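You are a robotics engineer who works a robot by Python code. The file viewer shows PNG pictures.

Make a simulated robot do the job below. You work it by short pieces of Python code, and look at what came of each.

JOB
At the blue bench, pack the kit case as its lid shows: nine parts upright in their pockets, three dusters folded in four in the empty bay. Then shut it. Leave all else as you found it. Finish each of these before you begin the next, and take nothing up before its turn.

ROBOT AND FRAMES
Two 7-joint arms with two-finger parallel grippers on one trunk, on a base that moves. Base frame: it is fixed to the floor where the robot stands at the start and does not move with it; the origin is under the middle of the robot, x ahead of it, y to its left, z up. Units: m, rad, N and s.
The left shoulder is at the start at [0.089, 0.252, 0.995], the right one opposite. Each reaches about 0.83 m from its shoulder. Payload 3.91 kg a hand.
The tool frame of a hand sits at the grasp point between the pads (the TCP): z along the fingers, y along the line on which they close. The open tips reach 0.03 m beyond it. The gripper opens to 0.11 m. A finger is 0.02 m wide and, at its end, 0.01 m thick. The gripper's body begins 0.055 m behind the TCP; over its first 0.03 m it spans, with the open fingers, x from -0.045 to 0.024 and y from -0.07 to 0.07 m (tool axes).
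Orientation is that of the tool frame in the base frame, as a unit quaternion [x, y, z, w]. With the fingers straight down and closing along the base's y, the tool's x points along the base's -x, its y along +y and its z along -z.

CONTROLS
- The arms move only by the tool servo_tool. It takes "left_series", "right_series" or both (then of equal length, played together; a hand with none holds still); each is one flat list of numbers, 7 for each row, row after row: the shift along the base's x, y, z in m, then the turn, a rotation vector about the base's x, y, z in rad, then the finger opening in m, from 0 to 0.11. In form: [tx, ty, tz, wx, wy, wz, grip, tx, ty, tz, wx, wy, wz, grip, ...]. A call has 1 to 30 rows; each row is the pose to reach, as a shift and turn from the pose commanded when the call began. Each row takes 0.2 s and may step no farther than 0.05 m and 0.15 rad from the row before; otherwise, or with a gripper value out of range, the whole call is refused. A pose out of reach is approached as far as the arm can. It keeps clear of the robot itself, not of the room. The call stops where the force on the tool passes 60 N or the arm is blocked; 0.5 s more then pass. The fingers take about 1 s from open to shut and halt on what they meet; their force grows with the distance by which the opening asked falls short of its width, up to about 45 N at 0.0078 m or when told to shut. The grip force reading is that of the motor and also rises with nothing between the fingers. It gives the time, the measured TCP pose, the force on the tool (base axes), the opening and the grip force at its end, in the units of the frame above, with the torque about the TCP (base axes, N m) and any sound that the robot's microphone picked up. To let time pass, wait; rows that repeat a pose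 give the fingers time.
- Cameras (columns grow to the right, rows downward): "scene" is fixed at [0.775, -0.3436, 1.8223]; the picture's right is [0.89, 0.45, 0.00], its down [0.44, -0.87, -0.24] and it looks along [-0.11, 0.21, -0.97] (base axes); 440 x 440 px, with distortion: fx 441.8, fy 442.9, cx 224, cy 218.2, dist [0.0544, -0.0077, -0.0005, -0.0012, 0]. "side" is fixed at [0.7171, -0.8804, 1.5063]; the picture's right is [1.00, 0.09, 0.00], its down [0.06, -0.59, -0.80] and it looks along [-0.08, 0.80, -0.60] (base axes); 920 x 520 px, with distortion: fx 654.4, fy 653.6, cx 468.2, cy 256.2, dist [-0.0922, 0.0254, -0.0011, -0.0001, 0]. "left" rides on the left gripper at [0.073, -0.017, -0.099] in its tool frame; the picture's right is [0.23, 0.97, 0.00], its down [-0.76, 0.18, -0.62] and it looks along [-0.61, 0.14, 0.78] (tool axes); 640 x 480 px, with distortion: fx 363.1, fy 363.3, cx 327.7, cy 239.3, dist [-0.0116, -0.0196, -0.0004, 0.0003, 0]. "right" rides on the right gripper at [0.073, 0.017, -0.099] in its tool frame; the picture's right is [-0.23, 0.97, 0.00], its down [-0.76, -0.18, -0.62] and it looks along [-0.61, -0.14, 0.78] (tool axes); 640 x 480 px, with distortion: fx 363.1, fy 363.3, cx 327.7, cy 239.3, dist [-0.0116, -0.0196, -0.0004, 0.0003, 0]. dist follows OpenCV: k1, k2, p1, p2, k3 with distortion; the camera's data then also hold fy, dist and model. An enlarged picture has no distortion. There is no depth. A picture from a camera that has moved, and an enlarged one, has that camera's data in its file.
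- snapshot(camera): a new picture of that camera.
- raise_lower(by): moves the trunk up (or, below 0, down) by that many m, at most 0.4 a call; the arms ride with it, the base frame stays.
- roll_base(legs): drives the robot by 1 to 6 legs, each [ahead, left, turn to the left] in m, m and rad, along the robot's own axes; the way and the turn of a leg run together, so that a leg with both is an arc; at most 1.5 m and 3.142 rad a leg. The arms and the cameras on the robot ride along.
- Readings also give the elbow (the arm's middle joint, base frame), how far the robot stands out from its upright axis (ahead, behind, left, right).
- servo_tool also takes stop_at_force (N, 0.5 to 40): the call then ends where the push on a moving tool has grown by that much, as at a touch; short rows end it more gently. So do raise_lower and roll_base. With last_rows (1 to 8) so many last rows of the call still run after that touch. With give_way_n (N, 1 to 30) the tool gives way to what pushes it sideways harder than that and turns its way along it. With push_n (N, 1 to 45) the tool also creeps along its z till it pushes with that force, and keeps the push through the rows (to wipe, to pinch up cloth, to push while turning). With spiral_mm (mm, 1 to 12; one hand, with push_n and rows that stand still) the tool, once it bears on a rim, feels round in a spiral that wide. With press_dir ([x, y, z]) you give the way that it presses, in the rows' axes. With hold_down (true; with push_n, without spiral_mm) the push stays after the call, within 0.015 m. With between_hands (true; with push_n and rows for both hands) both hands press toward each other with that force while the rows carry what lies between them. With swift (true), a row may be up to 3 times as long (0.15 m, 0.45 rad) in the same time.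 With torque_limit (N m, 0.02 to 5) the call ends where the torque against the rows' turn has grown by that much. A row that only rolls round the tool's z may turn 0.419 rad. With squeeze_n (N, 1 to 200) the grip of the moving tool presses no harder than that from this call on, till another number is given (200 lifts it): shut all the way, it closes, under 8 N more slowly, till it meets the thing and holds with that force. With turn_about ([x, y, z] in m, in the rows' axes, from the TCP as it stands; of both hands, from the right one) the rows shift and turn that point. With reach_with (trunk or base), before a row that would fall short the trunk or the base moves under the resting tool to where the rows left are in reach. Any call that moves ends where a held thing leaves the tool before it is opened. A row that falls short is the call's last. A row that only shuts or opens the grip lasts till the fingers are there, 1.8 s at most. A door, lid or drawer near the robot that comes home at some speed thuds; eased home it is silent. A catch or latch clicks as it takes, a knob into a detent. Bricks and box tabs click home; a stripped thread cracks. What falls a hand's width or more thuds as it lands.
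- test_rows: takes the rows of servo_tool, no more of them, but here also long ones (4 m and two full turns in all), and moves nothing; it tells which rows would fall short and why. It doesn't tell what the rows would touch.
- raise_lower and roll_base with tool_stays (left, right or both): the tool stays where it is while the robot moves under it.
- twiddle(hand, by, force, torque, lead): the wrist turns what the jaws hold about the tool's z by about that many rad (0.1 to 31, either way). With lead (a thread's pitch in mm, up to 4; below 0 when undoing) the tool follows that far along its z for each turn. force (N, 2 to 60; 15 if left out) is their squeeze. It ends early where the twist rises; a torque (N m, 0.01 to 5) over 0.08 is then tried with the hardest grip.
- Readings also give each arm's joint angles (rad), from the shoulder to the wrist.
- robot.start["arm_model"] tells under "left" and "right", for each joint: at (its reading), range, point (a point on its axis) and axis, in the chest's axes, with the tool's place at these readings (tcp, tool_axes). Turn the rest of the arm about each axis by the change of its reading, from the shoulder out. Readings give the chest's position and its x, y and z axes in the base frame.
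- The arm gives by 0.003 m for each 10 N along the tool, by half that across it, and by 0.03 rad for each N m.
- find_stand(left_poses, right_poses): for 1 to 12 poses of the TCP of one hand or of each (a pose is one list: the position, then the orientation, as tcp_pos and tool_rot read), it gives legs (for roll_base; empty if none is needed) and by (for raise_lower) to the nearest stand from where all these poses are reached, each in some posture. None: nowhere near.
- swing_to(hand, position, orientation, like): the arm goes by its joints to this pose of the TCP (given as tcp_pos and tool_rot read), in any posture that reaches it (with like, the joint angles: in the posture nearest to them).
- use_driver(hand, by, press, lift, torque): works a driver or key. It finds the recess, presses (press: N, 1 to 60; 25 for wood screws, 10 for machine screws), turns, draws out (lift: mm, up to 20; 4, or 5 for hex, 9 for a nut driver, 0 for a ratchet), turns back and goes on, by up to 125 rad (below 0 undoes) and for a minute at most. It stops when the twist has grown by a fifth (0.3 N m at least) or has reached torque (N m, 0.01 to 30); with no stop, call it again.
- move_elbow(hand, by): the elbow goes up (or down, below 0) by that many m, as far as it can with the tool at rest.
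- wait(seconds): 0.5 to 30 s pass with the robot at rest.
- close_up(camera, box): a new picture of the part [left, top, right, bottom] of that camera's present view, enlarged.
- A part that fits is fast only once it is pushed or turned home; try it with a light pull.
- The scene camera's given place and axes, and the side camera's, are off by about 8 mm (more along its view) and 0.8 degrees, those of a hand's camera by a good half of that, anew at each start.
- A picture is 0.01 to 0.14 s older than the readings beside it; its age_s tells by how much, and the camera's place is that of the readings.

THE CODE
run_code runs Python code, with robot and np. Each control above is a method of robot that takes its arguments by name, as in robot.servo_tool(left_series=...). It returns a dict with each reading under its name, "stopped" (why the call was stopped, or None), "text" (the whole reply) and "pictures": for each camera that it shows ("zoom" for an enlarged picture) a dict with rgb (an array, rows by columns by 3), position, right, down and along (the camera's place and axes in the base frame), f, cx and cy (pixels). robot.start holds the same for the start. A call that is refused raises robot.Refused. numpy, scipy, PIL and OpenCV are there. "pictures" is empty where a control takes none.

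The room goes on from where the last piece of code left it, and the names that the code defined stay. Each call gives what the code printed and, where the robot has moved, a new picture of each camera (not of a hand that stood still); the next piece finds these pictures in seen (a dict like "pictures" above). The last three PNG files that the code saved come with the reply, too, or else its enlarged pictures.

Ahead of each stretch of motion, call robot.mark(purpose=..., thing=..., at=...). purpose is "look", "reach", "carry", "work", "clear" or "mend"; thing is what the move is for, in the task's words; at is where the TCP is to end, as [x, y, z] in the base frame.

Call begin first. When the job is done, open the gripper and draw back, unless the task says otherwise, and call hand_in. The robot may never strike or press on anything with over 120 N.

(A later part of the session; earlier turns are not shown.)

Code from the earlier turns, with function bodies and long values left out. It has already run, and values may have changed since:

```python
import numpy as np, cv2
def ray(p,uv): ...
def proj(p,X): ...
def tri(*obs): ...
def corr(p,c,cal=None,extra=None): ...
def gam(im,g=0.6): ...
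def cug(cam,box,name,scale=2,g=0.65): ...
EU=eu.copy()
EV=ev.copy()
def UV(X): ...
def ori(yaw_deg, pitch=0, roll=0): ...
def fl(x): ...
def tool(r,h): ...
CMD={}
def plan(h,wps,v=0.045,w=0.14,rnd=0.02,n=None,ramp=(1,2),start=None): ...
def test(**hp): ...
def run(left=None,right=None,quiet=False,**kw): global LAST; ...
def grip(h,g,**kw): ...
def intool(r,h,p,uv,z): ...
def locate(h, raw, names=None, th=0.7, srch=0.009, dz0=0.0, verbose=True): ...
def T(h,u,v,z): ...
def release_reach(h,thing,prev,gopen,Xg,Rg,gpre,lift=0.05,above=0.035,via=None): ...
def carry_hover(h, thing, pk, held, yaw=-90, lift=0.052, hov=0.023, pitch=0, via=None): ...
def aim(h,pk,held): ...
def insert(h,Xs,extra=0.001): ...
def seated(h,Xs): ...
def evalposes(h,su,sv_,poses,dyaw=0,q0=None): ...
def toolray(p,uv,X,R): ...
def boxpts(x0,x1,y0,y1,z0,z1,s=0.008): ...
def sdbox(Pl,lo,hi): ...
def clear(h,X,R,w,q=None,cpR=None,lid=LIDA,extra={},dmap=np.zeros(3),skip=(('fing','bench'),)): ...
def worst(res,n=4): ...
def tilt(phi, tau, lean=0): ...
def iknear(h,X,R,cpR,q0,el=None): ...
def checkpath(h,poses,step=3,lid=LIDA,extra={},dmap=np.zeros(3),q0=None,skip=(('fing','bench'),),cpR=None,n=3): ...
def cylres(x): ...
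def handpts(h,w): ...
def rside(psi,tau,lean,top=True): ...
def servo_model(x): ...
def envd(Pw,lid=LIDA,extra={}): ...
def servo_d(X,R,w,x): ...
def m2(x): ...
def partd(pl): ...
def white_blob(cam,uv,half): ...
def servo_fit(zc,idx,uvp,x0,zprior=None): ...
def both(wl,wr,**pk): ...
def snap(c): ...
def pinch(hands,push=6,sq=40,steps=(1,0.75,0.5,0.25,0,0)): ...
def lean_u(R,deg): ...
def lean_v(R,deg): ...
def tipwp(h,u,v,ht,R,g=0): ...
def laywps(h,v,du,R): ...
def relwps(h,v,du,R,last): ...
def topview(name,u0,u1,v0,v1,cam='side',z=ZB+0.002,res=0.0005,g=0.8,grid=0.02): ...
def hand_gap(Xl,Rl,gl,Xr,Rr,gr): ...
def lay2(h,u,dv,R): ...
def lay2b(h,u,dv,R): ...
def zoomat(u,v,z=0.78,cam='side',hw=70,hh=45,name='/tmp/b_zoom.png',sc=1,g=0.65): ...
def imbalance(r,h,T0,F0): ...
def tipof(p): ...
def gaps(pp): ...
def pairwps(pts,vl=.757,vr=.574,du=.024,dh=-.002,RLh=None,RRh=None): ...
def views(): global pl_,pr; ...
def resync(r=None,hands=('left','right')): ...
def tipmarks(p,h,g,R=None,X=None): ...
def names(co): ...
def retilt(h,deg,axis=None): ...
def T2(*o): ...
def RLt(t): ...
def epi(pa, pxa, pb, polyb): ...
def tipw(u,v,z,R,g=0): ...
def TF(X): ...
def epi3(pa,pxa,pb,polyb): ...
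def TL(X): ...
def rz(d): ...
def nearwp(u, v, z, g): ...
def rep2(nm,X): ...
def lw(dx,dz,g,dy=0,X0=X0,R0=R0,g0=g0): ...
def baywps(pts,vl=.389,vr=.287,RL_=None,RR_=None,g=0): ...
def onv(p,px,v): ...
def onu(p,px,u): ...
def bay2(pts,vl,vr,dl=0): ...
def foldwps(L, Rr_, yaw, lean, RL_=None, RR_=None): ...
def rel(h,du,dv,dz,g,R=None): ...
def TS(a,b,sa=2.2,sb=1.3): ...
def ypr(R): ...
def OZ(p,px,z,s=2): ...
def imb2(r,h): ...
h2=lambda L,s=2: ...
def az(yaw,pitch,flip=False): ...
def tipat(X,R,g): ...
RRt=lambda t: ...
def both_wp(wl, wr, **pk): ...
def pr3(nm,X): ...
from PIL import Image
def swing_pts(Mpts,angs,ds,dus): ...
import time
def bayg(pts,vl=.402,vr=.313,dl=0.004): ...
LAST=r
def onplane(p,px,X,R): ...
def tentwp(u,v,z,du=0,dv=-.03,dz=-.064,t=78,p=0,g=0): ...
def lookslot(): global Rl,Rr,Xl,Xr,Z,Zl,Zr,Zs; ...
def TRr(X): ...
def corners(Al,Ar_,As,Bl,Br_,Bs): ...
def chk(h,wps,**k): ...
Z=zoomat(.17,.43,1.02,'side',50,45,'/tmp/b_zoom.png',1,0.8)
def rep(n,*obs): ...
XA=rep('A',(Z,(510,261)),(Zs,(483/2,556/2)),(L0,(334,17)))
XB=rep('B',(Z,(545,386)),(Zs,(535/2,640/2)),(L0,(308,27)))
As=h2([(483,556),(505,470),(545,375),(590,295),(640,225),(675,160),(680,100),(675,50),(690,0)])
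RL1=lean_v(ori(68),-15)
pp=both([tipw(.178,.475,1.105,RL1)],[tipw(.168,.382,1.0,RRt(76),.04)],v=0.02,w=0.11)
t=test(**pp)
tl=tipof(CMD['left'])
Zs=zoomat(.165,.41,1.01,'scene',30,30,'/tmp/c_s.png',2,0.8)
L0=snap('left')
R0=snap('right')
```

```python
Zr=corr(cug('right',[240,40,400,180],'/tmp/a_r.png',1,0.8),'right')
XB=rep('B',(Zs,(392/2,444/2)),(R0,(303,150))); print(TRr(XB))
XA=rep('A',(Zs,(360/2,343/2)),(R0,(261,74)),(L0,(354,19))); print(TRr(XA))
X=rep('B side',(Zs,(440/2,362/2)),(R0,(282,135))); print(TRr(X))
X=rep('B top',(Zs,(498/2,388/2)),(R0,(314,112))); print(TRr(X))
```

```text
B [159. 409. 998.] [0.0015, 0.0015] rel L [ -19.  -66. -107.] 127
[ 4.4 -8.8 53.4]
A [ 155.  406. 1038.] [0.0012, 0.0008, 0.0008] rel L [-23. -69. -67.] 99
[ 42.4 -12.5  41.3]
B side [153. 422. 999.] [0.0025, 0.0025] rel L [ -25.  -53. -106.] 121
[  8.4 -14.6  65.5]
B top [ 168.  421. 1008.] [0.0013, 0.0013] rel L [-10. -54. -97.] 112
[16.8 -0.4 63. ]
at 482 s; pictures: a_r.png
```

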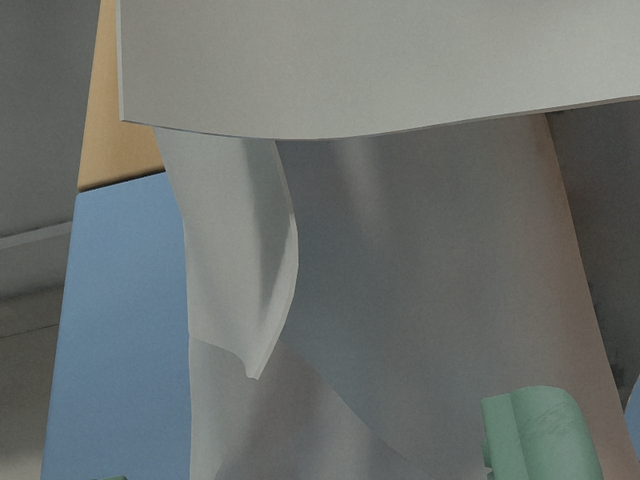

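```python
X0,R_,_=CMD['right']; Xt=X0+R_.apply([.007,-.007,.047])
pr=plan('right',[(X0+R_.apply([.005,-.007,.022]),R_,.036),(Xt,R_,.032)],v=0.02)
pr+=[[Xt,R_,0.015],[Xt,R_,0],[Xt,R_,0]]
r=run(right=pr,squeeze_n=40)
Xr,Rr=tool(LAST,'right')
Zr=corr(cug('right',[200,40,440,280],'/tmp/a_r.png',1,0.8),'right')
Zs=zoomat(.165,.42,1.01,'scene',30,30,'/tmp/c_s.png',2,0.8)
```

```text
t=484.3 stopped=None
  right uvz [ 160.7  403.2 1001.8] ypr [-89.4 -75.9   0.7] w 0.0018 gf 45.1 F [-0.6, 0.3, 0.1] q [ 1.53  1.03 -1.06  2.23 -0.95  0.62 -0.86] el [-0.   -0.04  1.  ]
   > right joints allow a turn about the tool's z of: [5.411, -2.443]
at 484 s; pictures: scene, right, side, a_r.png, c_s.png
```

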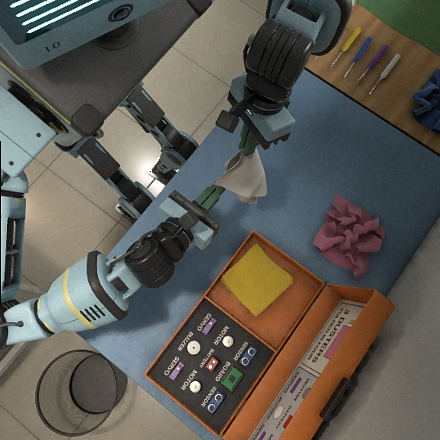

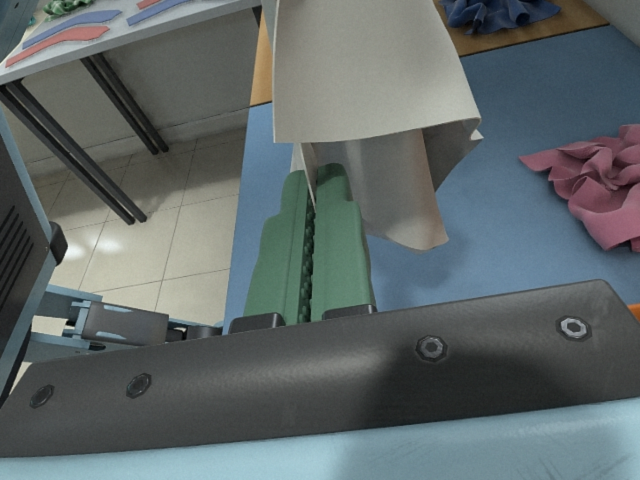

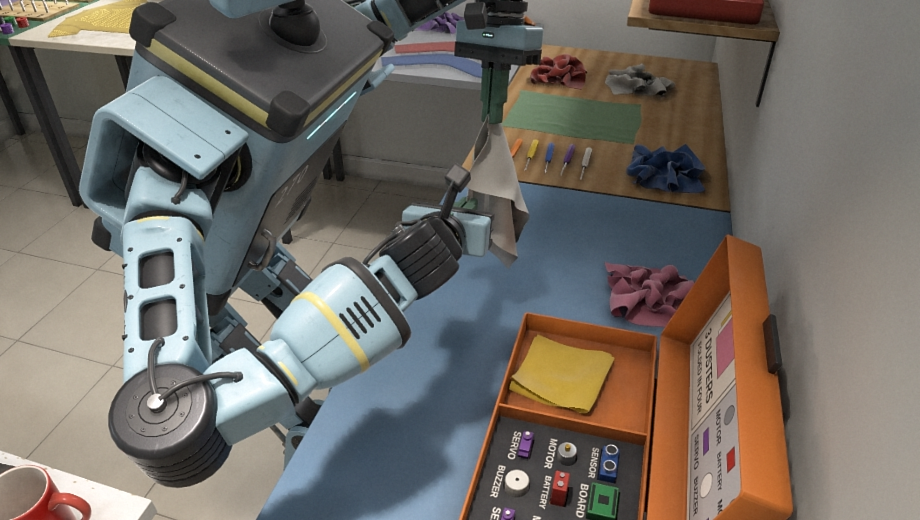

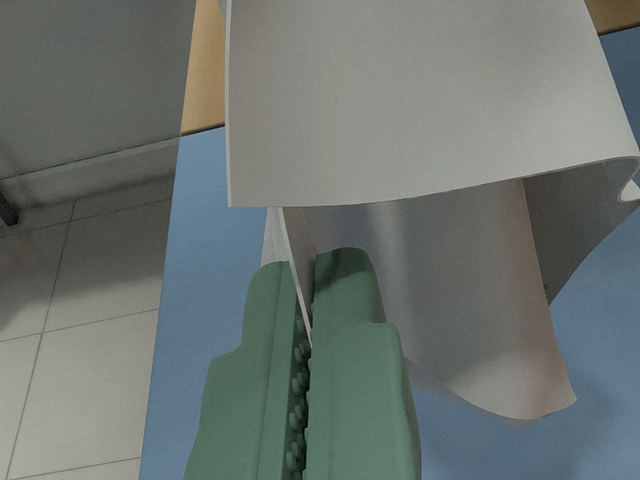

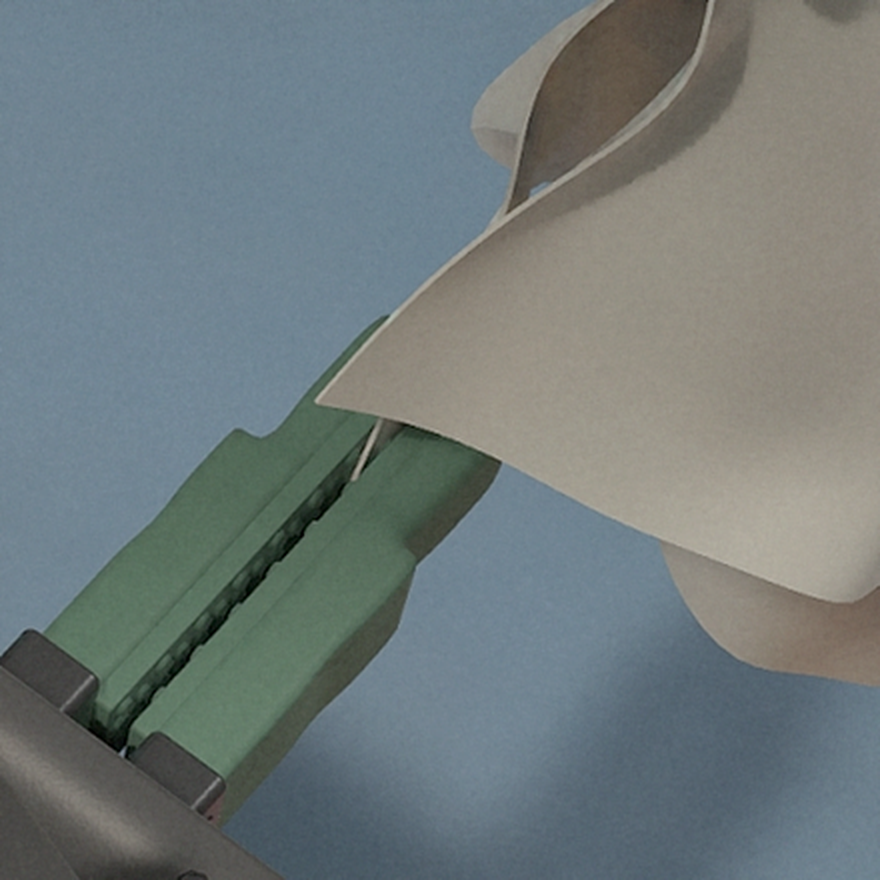

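```python
wl=[tipw(.175,.49,1.062,lean_v(ori(82),-44)),tipw(.172,.465,1.012,RLt(69))]
wr=[tipw(.166,.392,1.052,RRt(54)),tipw(.17,.42,1.105,RRt(30))]
pp=both_wp(wl,wr,v=0.028,w=0.12)
t=test(**pp); print(len(pp['left']),t,gaps(pp)); assert 'every row' in t and min(g for g,_ in gaps(pp))>22
robot.mark(purpose='mend',thing='move the left grip to the middle of the grey duster\'s edge',at=fl(pp['left'][-1][0]))
r=run(**pp)
if abs(r['left_contact_force'][1])<15:
    X,R_,_=CMD['left']
    pl=[[X,R_,.02],[X,R_,.034]]+plan('left',[tipw(.172,.50,1.005,RLt(72),.036)],v=0.02,start=[X,R_,.034])
    r=run(left=pl); time.sleep(3)
Zs=zoomat(.17,.45,.98,'scene',45,45,'/tmp/c_s.png',2,0.8)
Z=zoomat(.17,.44,.94,'side',90,90,'/tmp/b_zoom.png',1,0.8)
```

```text
10 every row is in reach [(98, 110), (86, 99), (79, 93), (78, 92), (78, 92), (73, 87), (69, 82), (76, 87), (86, 96), (93, 103)]
t=486.8 stopped=None
  left uvz [ 172.4  489.8 1022.5] ypr [ 89.6 -69.3  -0.2] w 0.0018 gf 45.3 F [-2.5, -0.3, 4.3] q [ 1.97  0.82 -1.44  2.17 -1.16  0.49 -0.49] el [0.08 0.96 1.07]
  right uvz [ 169.9  406.  1127.1] ypr [-89.8 -30.    0.3] w 0.0018 gf 44.8 F [-0.2, 0.3, -2.9] q [ 2.31  0.7  -1.19  1.98 -1.1   1.45 -0.17] el [0.09 0.04 1.16]
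   > left joints allow a turn about the tool's z of: [2.618, -5.585] | right joints allow a turn about the tool's z of: [3.491, -2.967]
t=489.0 stopped=None
  left uvz [ 172.   524.7 1013.1] ypr [ 90.9 -72.    0.6] w 0.0339 gf 0.1 F [-2.5, 0.4, 1.7] q [ 1.84  0.93 -1.35  2.2  -1.04  0.52 -0.68] el [0.05 0.99 1.04]
   > left joints allow a turn about the tool's z of: [2.443, -5.411]
at 495 s; pictures: scene, right, left, side, c_s.png, b_zoom.png
```

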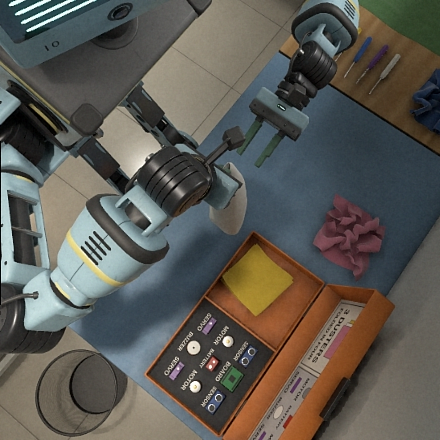

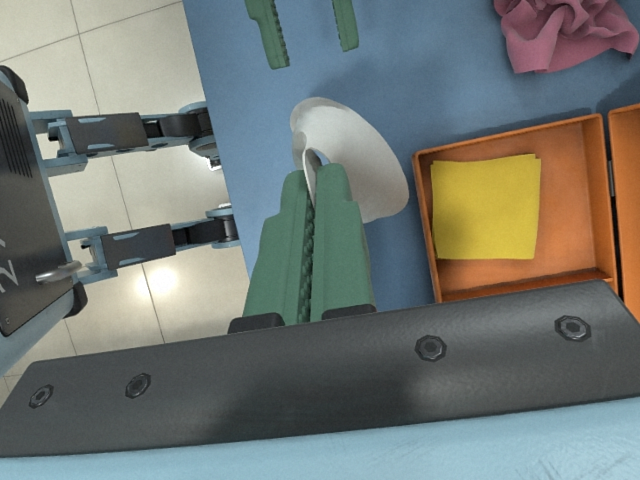

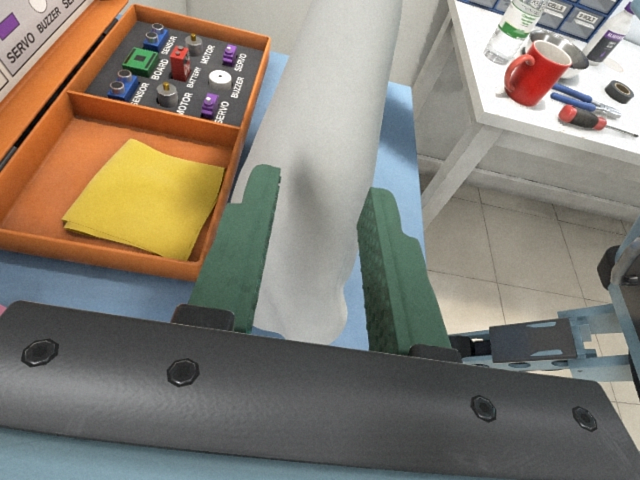

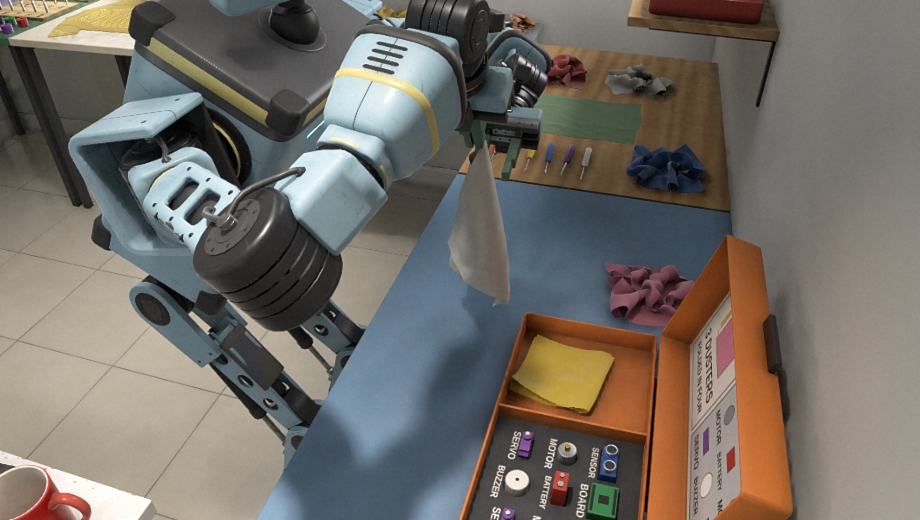

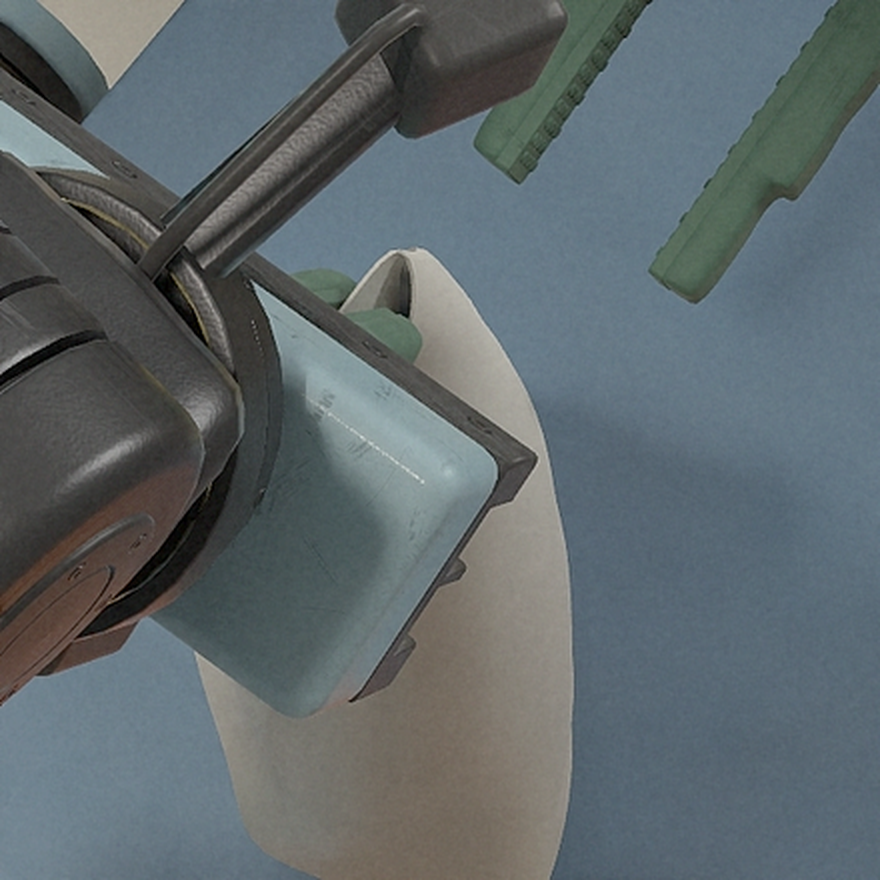

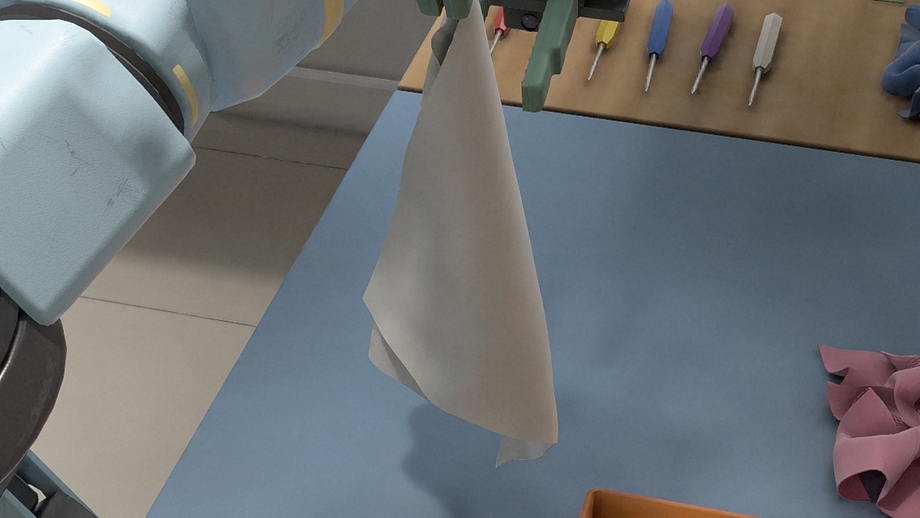

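```python
Zl=corr(cug('left',[200,0,470,360],'/tmp/a_l.png',2,1.3),'left')
Zr=corr(cug('right',[260,80,430,230],'/tmp/b_r.png',1,1.2),'right')
Z=zoomat(.15,.42,.95,'side',60,75,'/tmp/c_zoom.png',1,0.8)
```

```text
at 496 s; pictures: a_l.png, b_r.png, c_zoom.png
```

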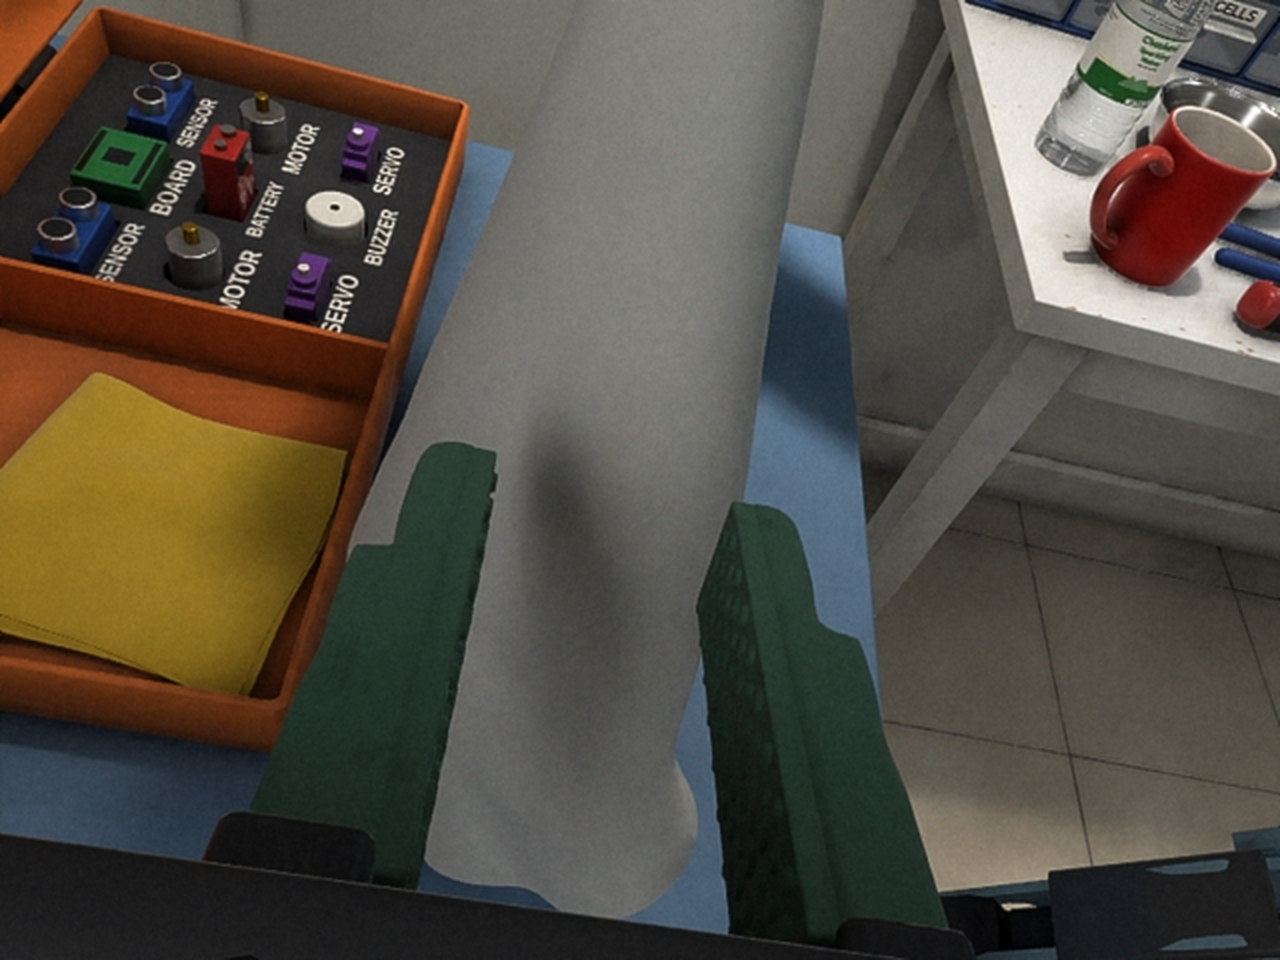

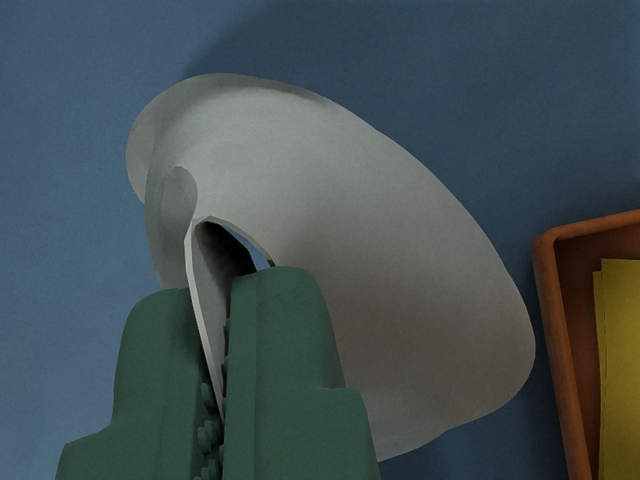

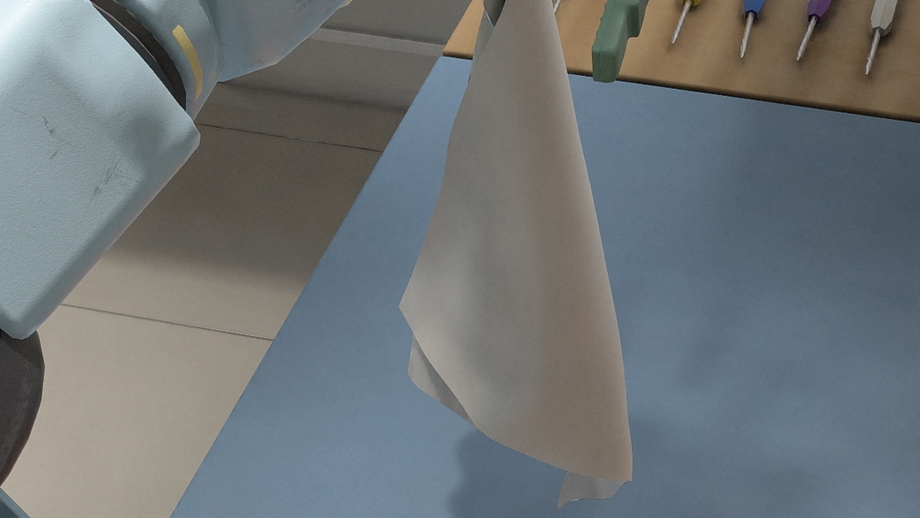

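```python
Rq=lean_u(ori(-175),15)
pr=plan('right',[tipw(.178,.42,1.112,Rq)],w=0.13)
t=test(right=pr); print(len(pr),t,[int(1000*hand_gap(*CMD['left'],*p)[0]) for p in pr[::3]]); assert 'every row' in t
checkpath('right',pr,6,n=2)
robot.mark(purpose='work',thing='turn the grey duster\'s edge toward the left hand',at=fl(pr[-1][0]))
r=run(right=pr); time.sleep(3.2)
Zs=zoomat(.17,.44,.98,'scene',45,45,'/tmp/c_s.png',2,0.8)
Z=zoomat(.17,.44,.95,'side',75,85,'/tmp/b_zoom.png',1,0.8)
Zl=corr(cug('left',[150,0,500,360],'/tmp/a_l.png',2,1.1),'left')
```

```text
13 every row is in reach [117, 117, 116, 117, 117]
0 [ 170.  408. 1128.] e0.000 m0.53 el [0.09 0.04 1.17] [('fing-case', 304), ('upper-bench', 307)]
6 [ 171.  414. 1133.] e0.000 m0.41 el [0.08 0.07 1.23] [('fing-case', 309), ('upper-bench', 315)]
12 [ 171.  420. 1137.] e0.000 m0.26 el [0.08 0.12 1.28] [('upper-bench', 315), ('fing-case', 315)]
t=498.8 stopped=None
  right uvz [ 171.3  419.  1137.6] ypr [-175.   -14.7    1.4] w 0.0018 gf 44.8 F [-1.0, 0.1, -0.3] q [ 2.72  0.44 -1.52  1.92 -1.2   1.65  1.41] el [0.08 0.12 1.28]
   > right joints allow a turn about the tool's z of: [1.571, -4.363]
at 500 s; pictures: scene, right, side, c_s.png, b_zoom.png, a_l.png
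```

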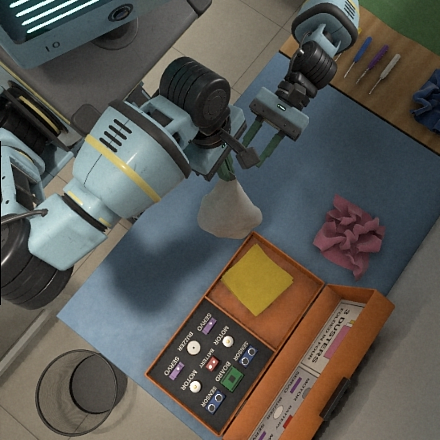

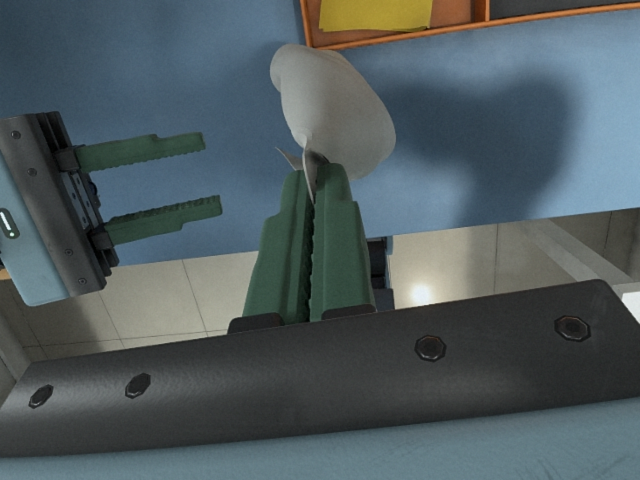

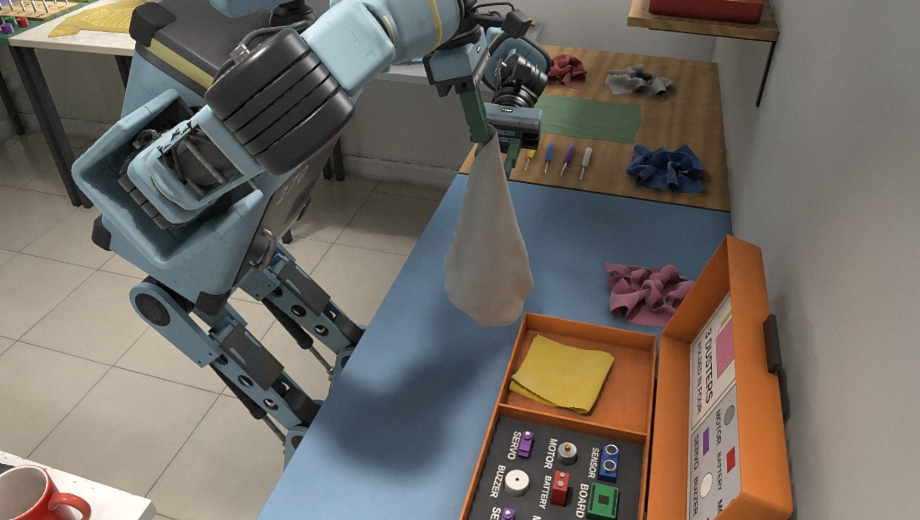

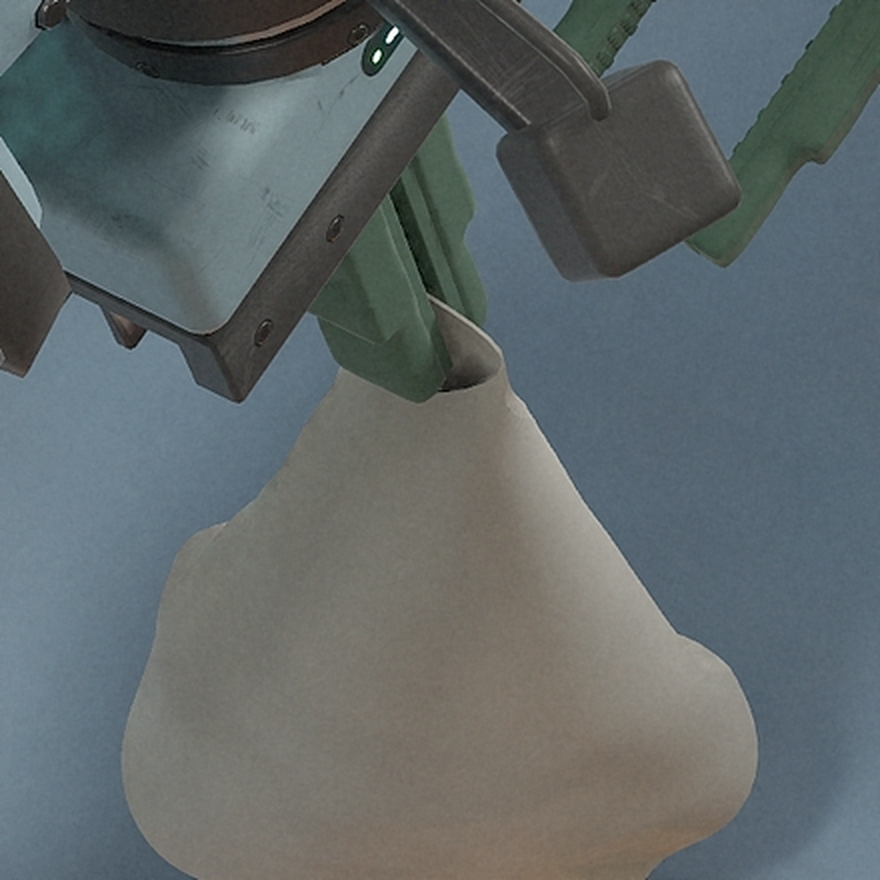

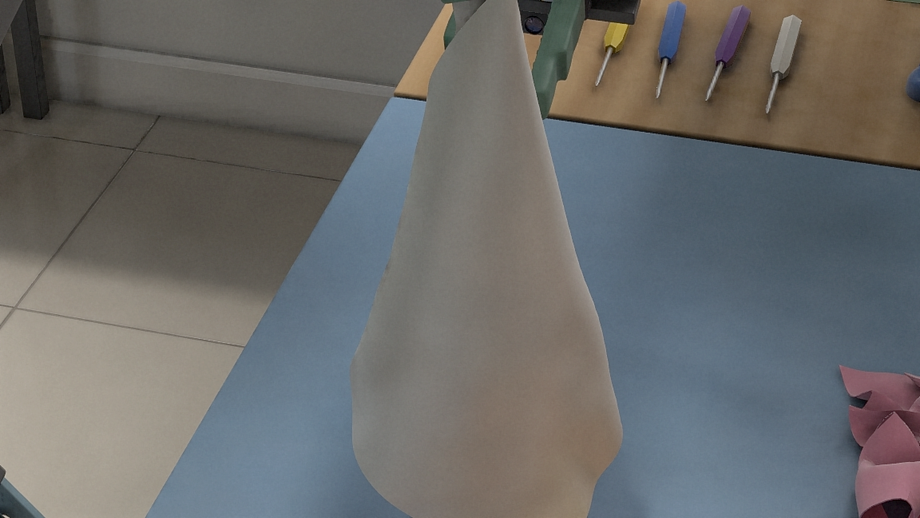

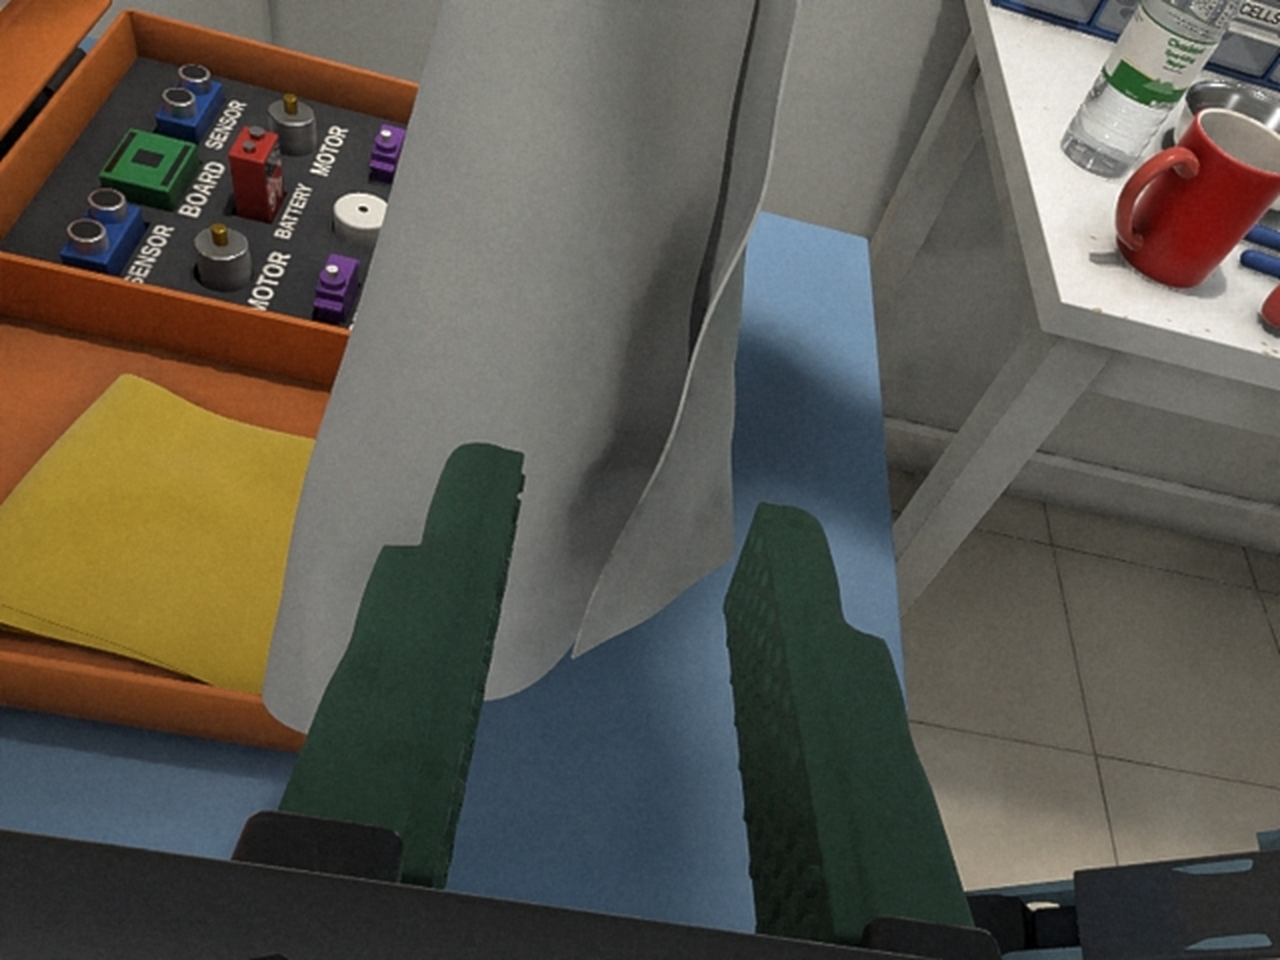

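```python
Zr=corr(cug('right',[255,110,345,200],'/tmp/b_r.png',2,1.2),'right')
L0=snap('left'); Image.fromarray(gam(L0['rgb'],1.2)).resize((1280,960),Image.LANCZOS).save('/tmp/a_full.png')
```

```text
at 500 s; pictures: b_r.png, a_full.png
```

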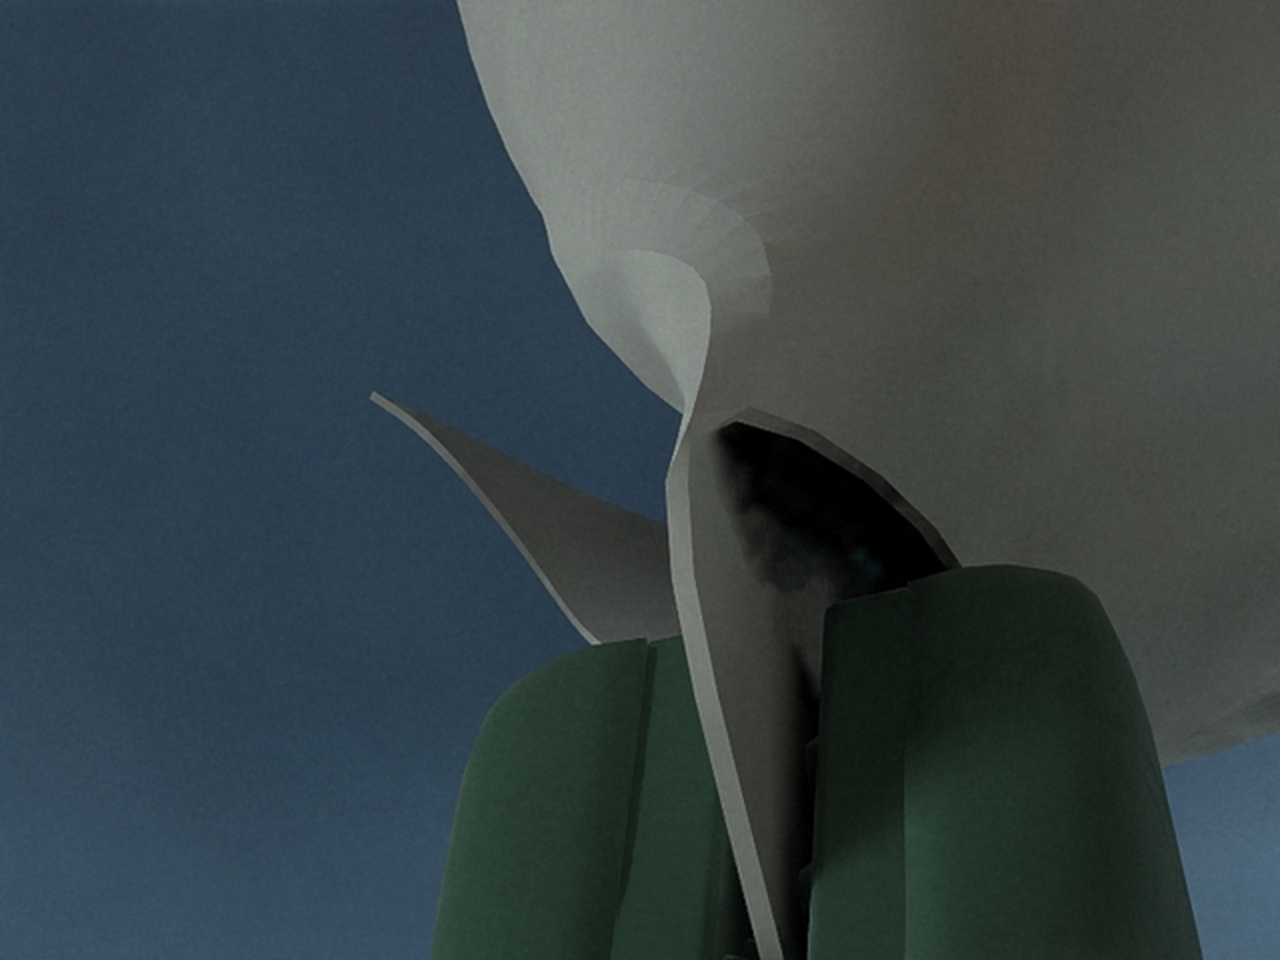

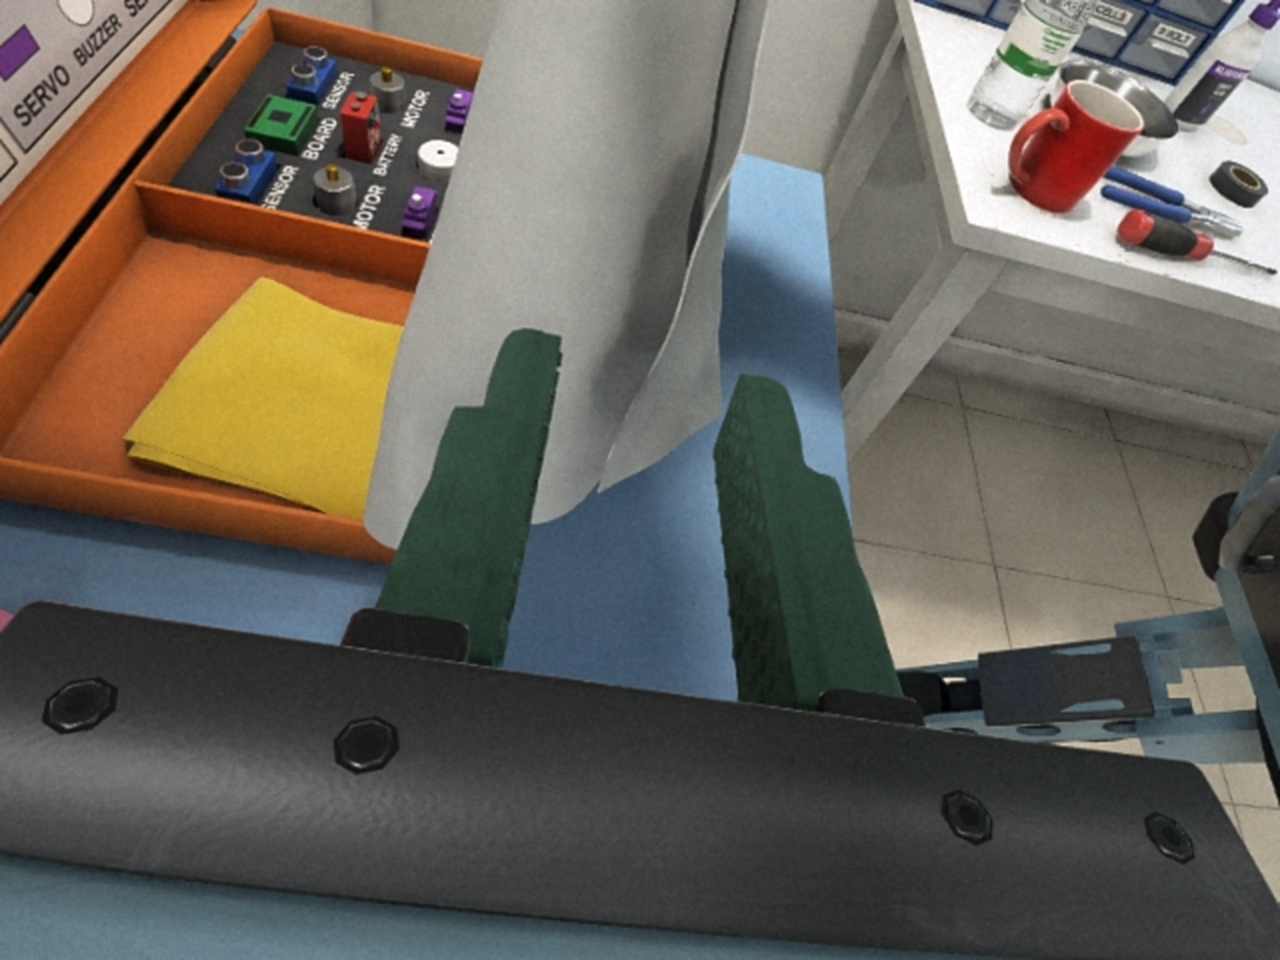

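```python
Xl,Rl=tool(LAST,'left'); Xr,Rr=tool(LAST,'right')
C,e=tri((Zl,(575/2,657/2)),(Zr,(373/2,396/2))); print('corner',np.round(UV(C)*1000),e)
ER=h2([(373,396),(420,430),(470,480),(530,555),(595,643),(660,730),(720,810)])
EL=h2([(575,657),(600,590),(640,510),(675,430),(705,320),(730,260),(758,215),(772,130),(785,60),(797,0)])
for px in EL:
    X=epi3(Zl,px,Zr,ER); q=proj(Zr,[X])[0]; o,d=ray(Zl,px)
    print(np.round(np.array(px)*2),np.round(UV(X)*1000),np.round(q*2),tri((Zl,px),(Zr,q))[1][0],'| at v=430,415,400:',[onv(Zl,px,v)[[0,2]].tolist() for v in (.43,.415,.40)])
# silhouettes
for nm,P_,pts in (('scene',Zs,h2([(335,375),(295,440),(260,495),(220,525),(185,545)])),('side',Z,[(432,75),(420,130),(405,200),(385,280),(355,365)])):
    for px in pts: print(nm,[onv(P_,px,v)[[0,2]].tolist() for v in (.43,.415,.40)])
```

```text
corner [170. 473. 927.] [0.001, 0.001]
[575. 657.] [170. 473. 927.] [370. 384.] 0.0005 | at v=430,415,400: [[165.0, 859.0], [163.0, 835.0], [161.0, 811.0]]
[600. 590.] [169. 466. 945.] [412. 425.] 0.0 | at v=430,415,400: [[164.0, 897.0], [162.0, 876.0], [160.0, 856.0]]
[640. 510.] [165. 457. 964.] [497. 514.] 0.0 | at v=430,415,400: [[160.0, 933.0], [158.0, 917.0], [155.0, 900.0]]
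[675. 430.] [162. 451. 982.] [558. 593.] 0.0 | at v=430,415,400: [[159.0, 963.0], [156.0, 949.0], [153.0, 934.0]]
[705. 320.] [ 163.  444. 1005.] [603. 653.] 0.0 | at v=430,415,400: [[160.0, 994.0], [158.0, 983.0], [155.0, 971.0]]
[730. 260.] [ 161.  441. 1016.] [645. 710.] 0.0 | at v=430,415,400: [[159.0, 1008.0], [157.0, 998.0], [154.0, 989.0]]
[758. 215.] [ 158.  437. 1023.] [695. 777.] 0.0 | at v=430,415,400: [[157.0, 1019.0], [154.0, 1010.0], [151.0, 1001.0]]
[772. 130.] [ 161.  435. 1036.] [711. 799.] 0.0 | at v=430,415,400: [[160.0, 1034.0], [157.0, 1026.0], [154.0, 1019.0]]
[785.  60.] [ 162.  433. 1046.] [721. 816.] 0.0002 | at v=430,415,400: [[161.0, 1045.0], [159.0, 1039.0], [156.0, 1032.0]]
[797.   0.] [ 164.  432. 1054.] [721. 826.] 0.0005 | at v=430,415,400: [[162.0, 1054.0], [160.0, 1048.0], [158.0, 1042.0]]
scene [[150.0, 1008.0], [163.0, 1062.0], [175.0, 1116.0]]
scene [[139.0, 948.0], [152.0, 1005.0], [165.0, 1063.0]]
scene [[127.0, 889.0], [141.0, 950.0], [155.0, 1011.0]]
scene [[114.0, 840.0], [128.0, 905.0], [143.0, 969.0]]
scene [[101.0, 799.0], [116.0, 867.0], [131.0, 934.0]]
side [[159.0, 1056.0], [163.0, 1065.0], [167.0, 1074.0]]
side [[153.0, 1026.0], [157.0, 1036.0], [162.0, 1045.0]]
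side [[145.0, 986.0], [150.0, 996.0], [154.0, 1007.0]]
side [[135.0, 938.0], [139.0, 949.0], [144.0, 960.0]]
side [[118.0, 881.0], [123.0, 893.0], [128.0, 906.0]]
at 500 s; pictures: none, as the robot has not moved
```

```python
Rq=rz(33)*lean_u(ori(-175),12)
pp=both([tipw(.15,.485,.962,RLt(76),.032)],[tipw(.182,.42,1.112,Rq)],v=0.02,w=0.09)
t=test(**pp); print(len(pp['left']),t,gaps(pp)[::3]); assert 'every row' in t
checkpath('left',pp['left'],9,n=2)
robot.mark(purpose='reach',thing='middle of the grey duster\'s edge',at=fl(pp['left'][-1][0]))
r=run(**pp); time.sleep(3.2)
Xl,Rl=tool(LAST,'left'); Xr,Rr=tool(LAST,'right')
Z=zoomat(.16,.44,.99,'side',55,60,'/tmp/b_zoom.png',1,0.8)
Zl=corr(cug('left',[170,0,490,300],'/tmp/a_l.png',2,1.1),'left')
Zr=corr(cug('right',[200,80,380,240],'/tmp/c_r.png',2,1.1),'right')
```

```text
8 every row is in reach [(120, 136), (134, 149), (148, 164)]
0 [ 170.  524. 1009.] e0.000 m0.31 el [0.05 0.99 1.04] [('fore-shelf', 160), ('elbow-shelf', 179)]
7 [150. 511. 968.] e0.000 m0.27 el [0.04 0.98 1.01] [('body-bench', 170), ('fing-case', 172)]
t=501.5 stopped=None
  left uvz [150.1 510.  968. ] ypr [ 89.6 -76.   -0.7] w 0.0308 gf 0.2 F [-2.4, 0.4, 1.8] q [ 1.71  0.92 -1.4   2.24 -1.1   0.38 -0.78] el [0.04 0.98 1.01]
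  right uvz [ 177.2  415.9 1138.2] ypr [-141.8  -12.     1.1] w 0.0018 gf 45.2 F [-0.8, 0.2, -0.1] q [ 2.61  0.5  -1.43  1.89 -1.18  1.64  0.8 ] el [0.09 0.1  1.25]
   > left joints allow a turn about the tool's z of: [2.443, -5.934] | right joints allow a turn about the tool's z of: [2.269, -3.84]
at 503 s; pictures: scene, right, left, side, b_zoom.png, a_l.png, c_r.png
```

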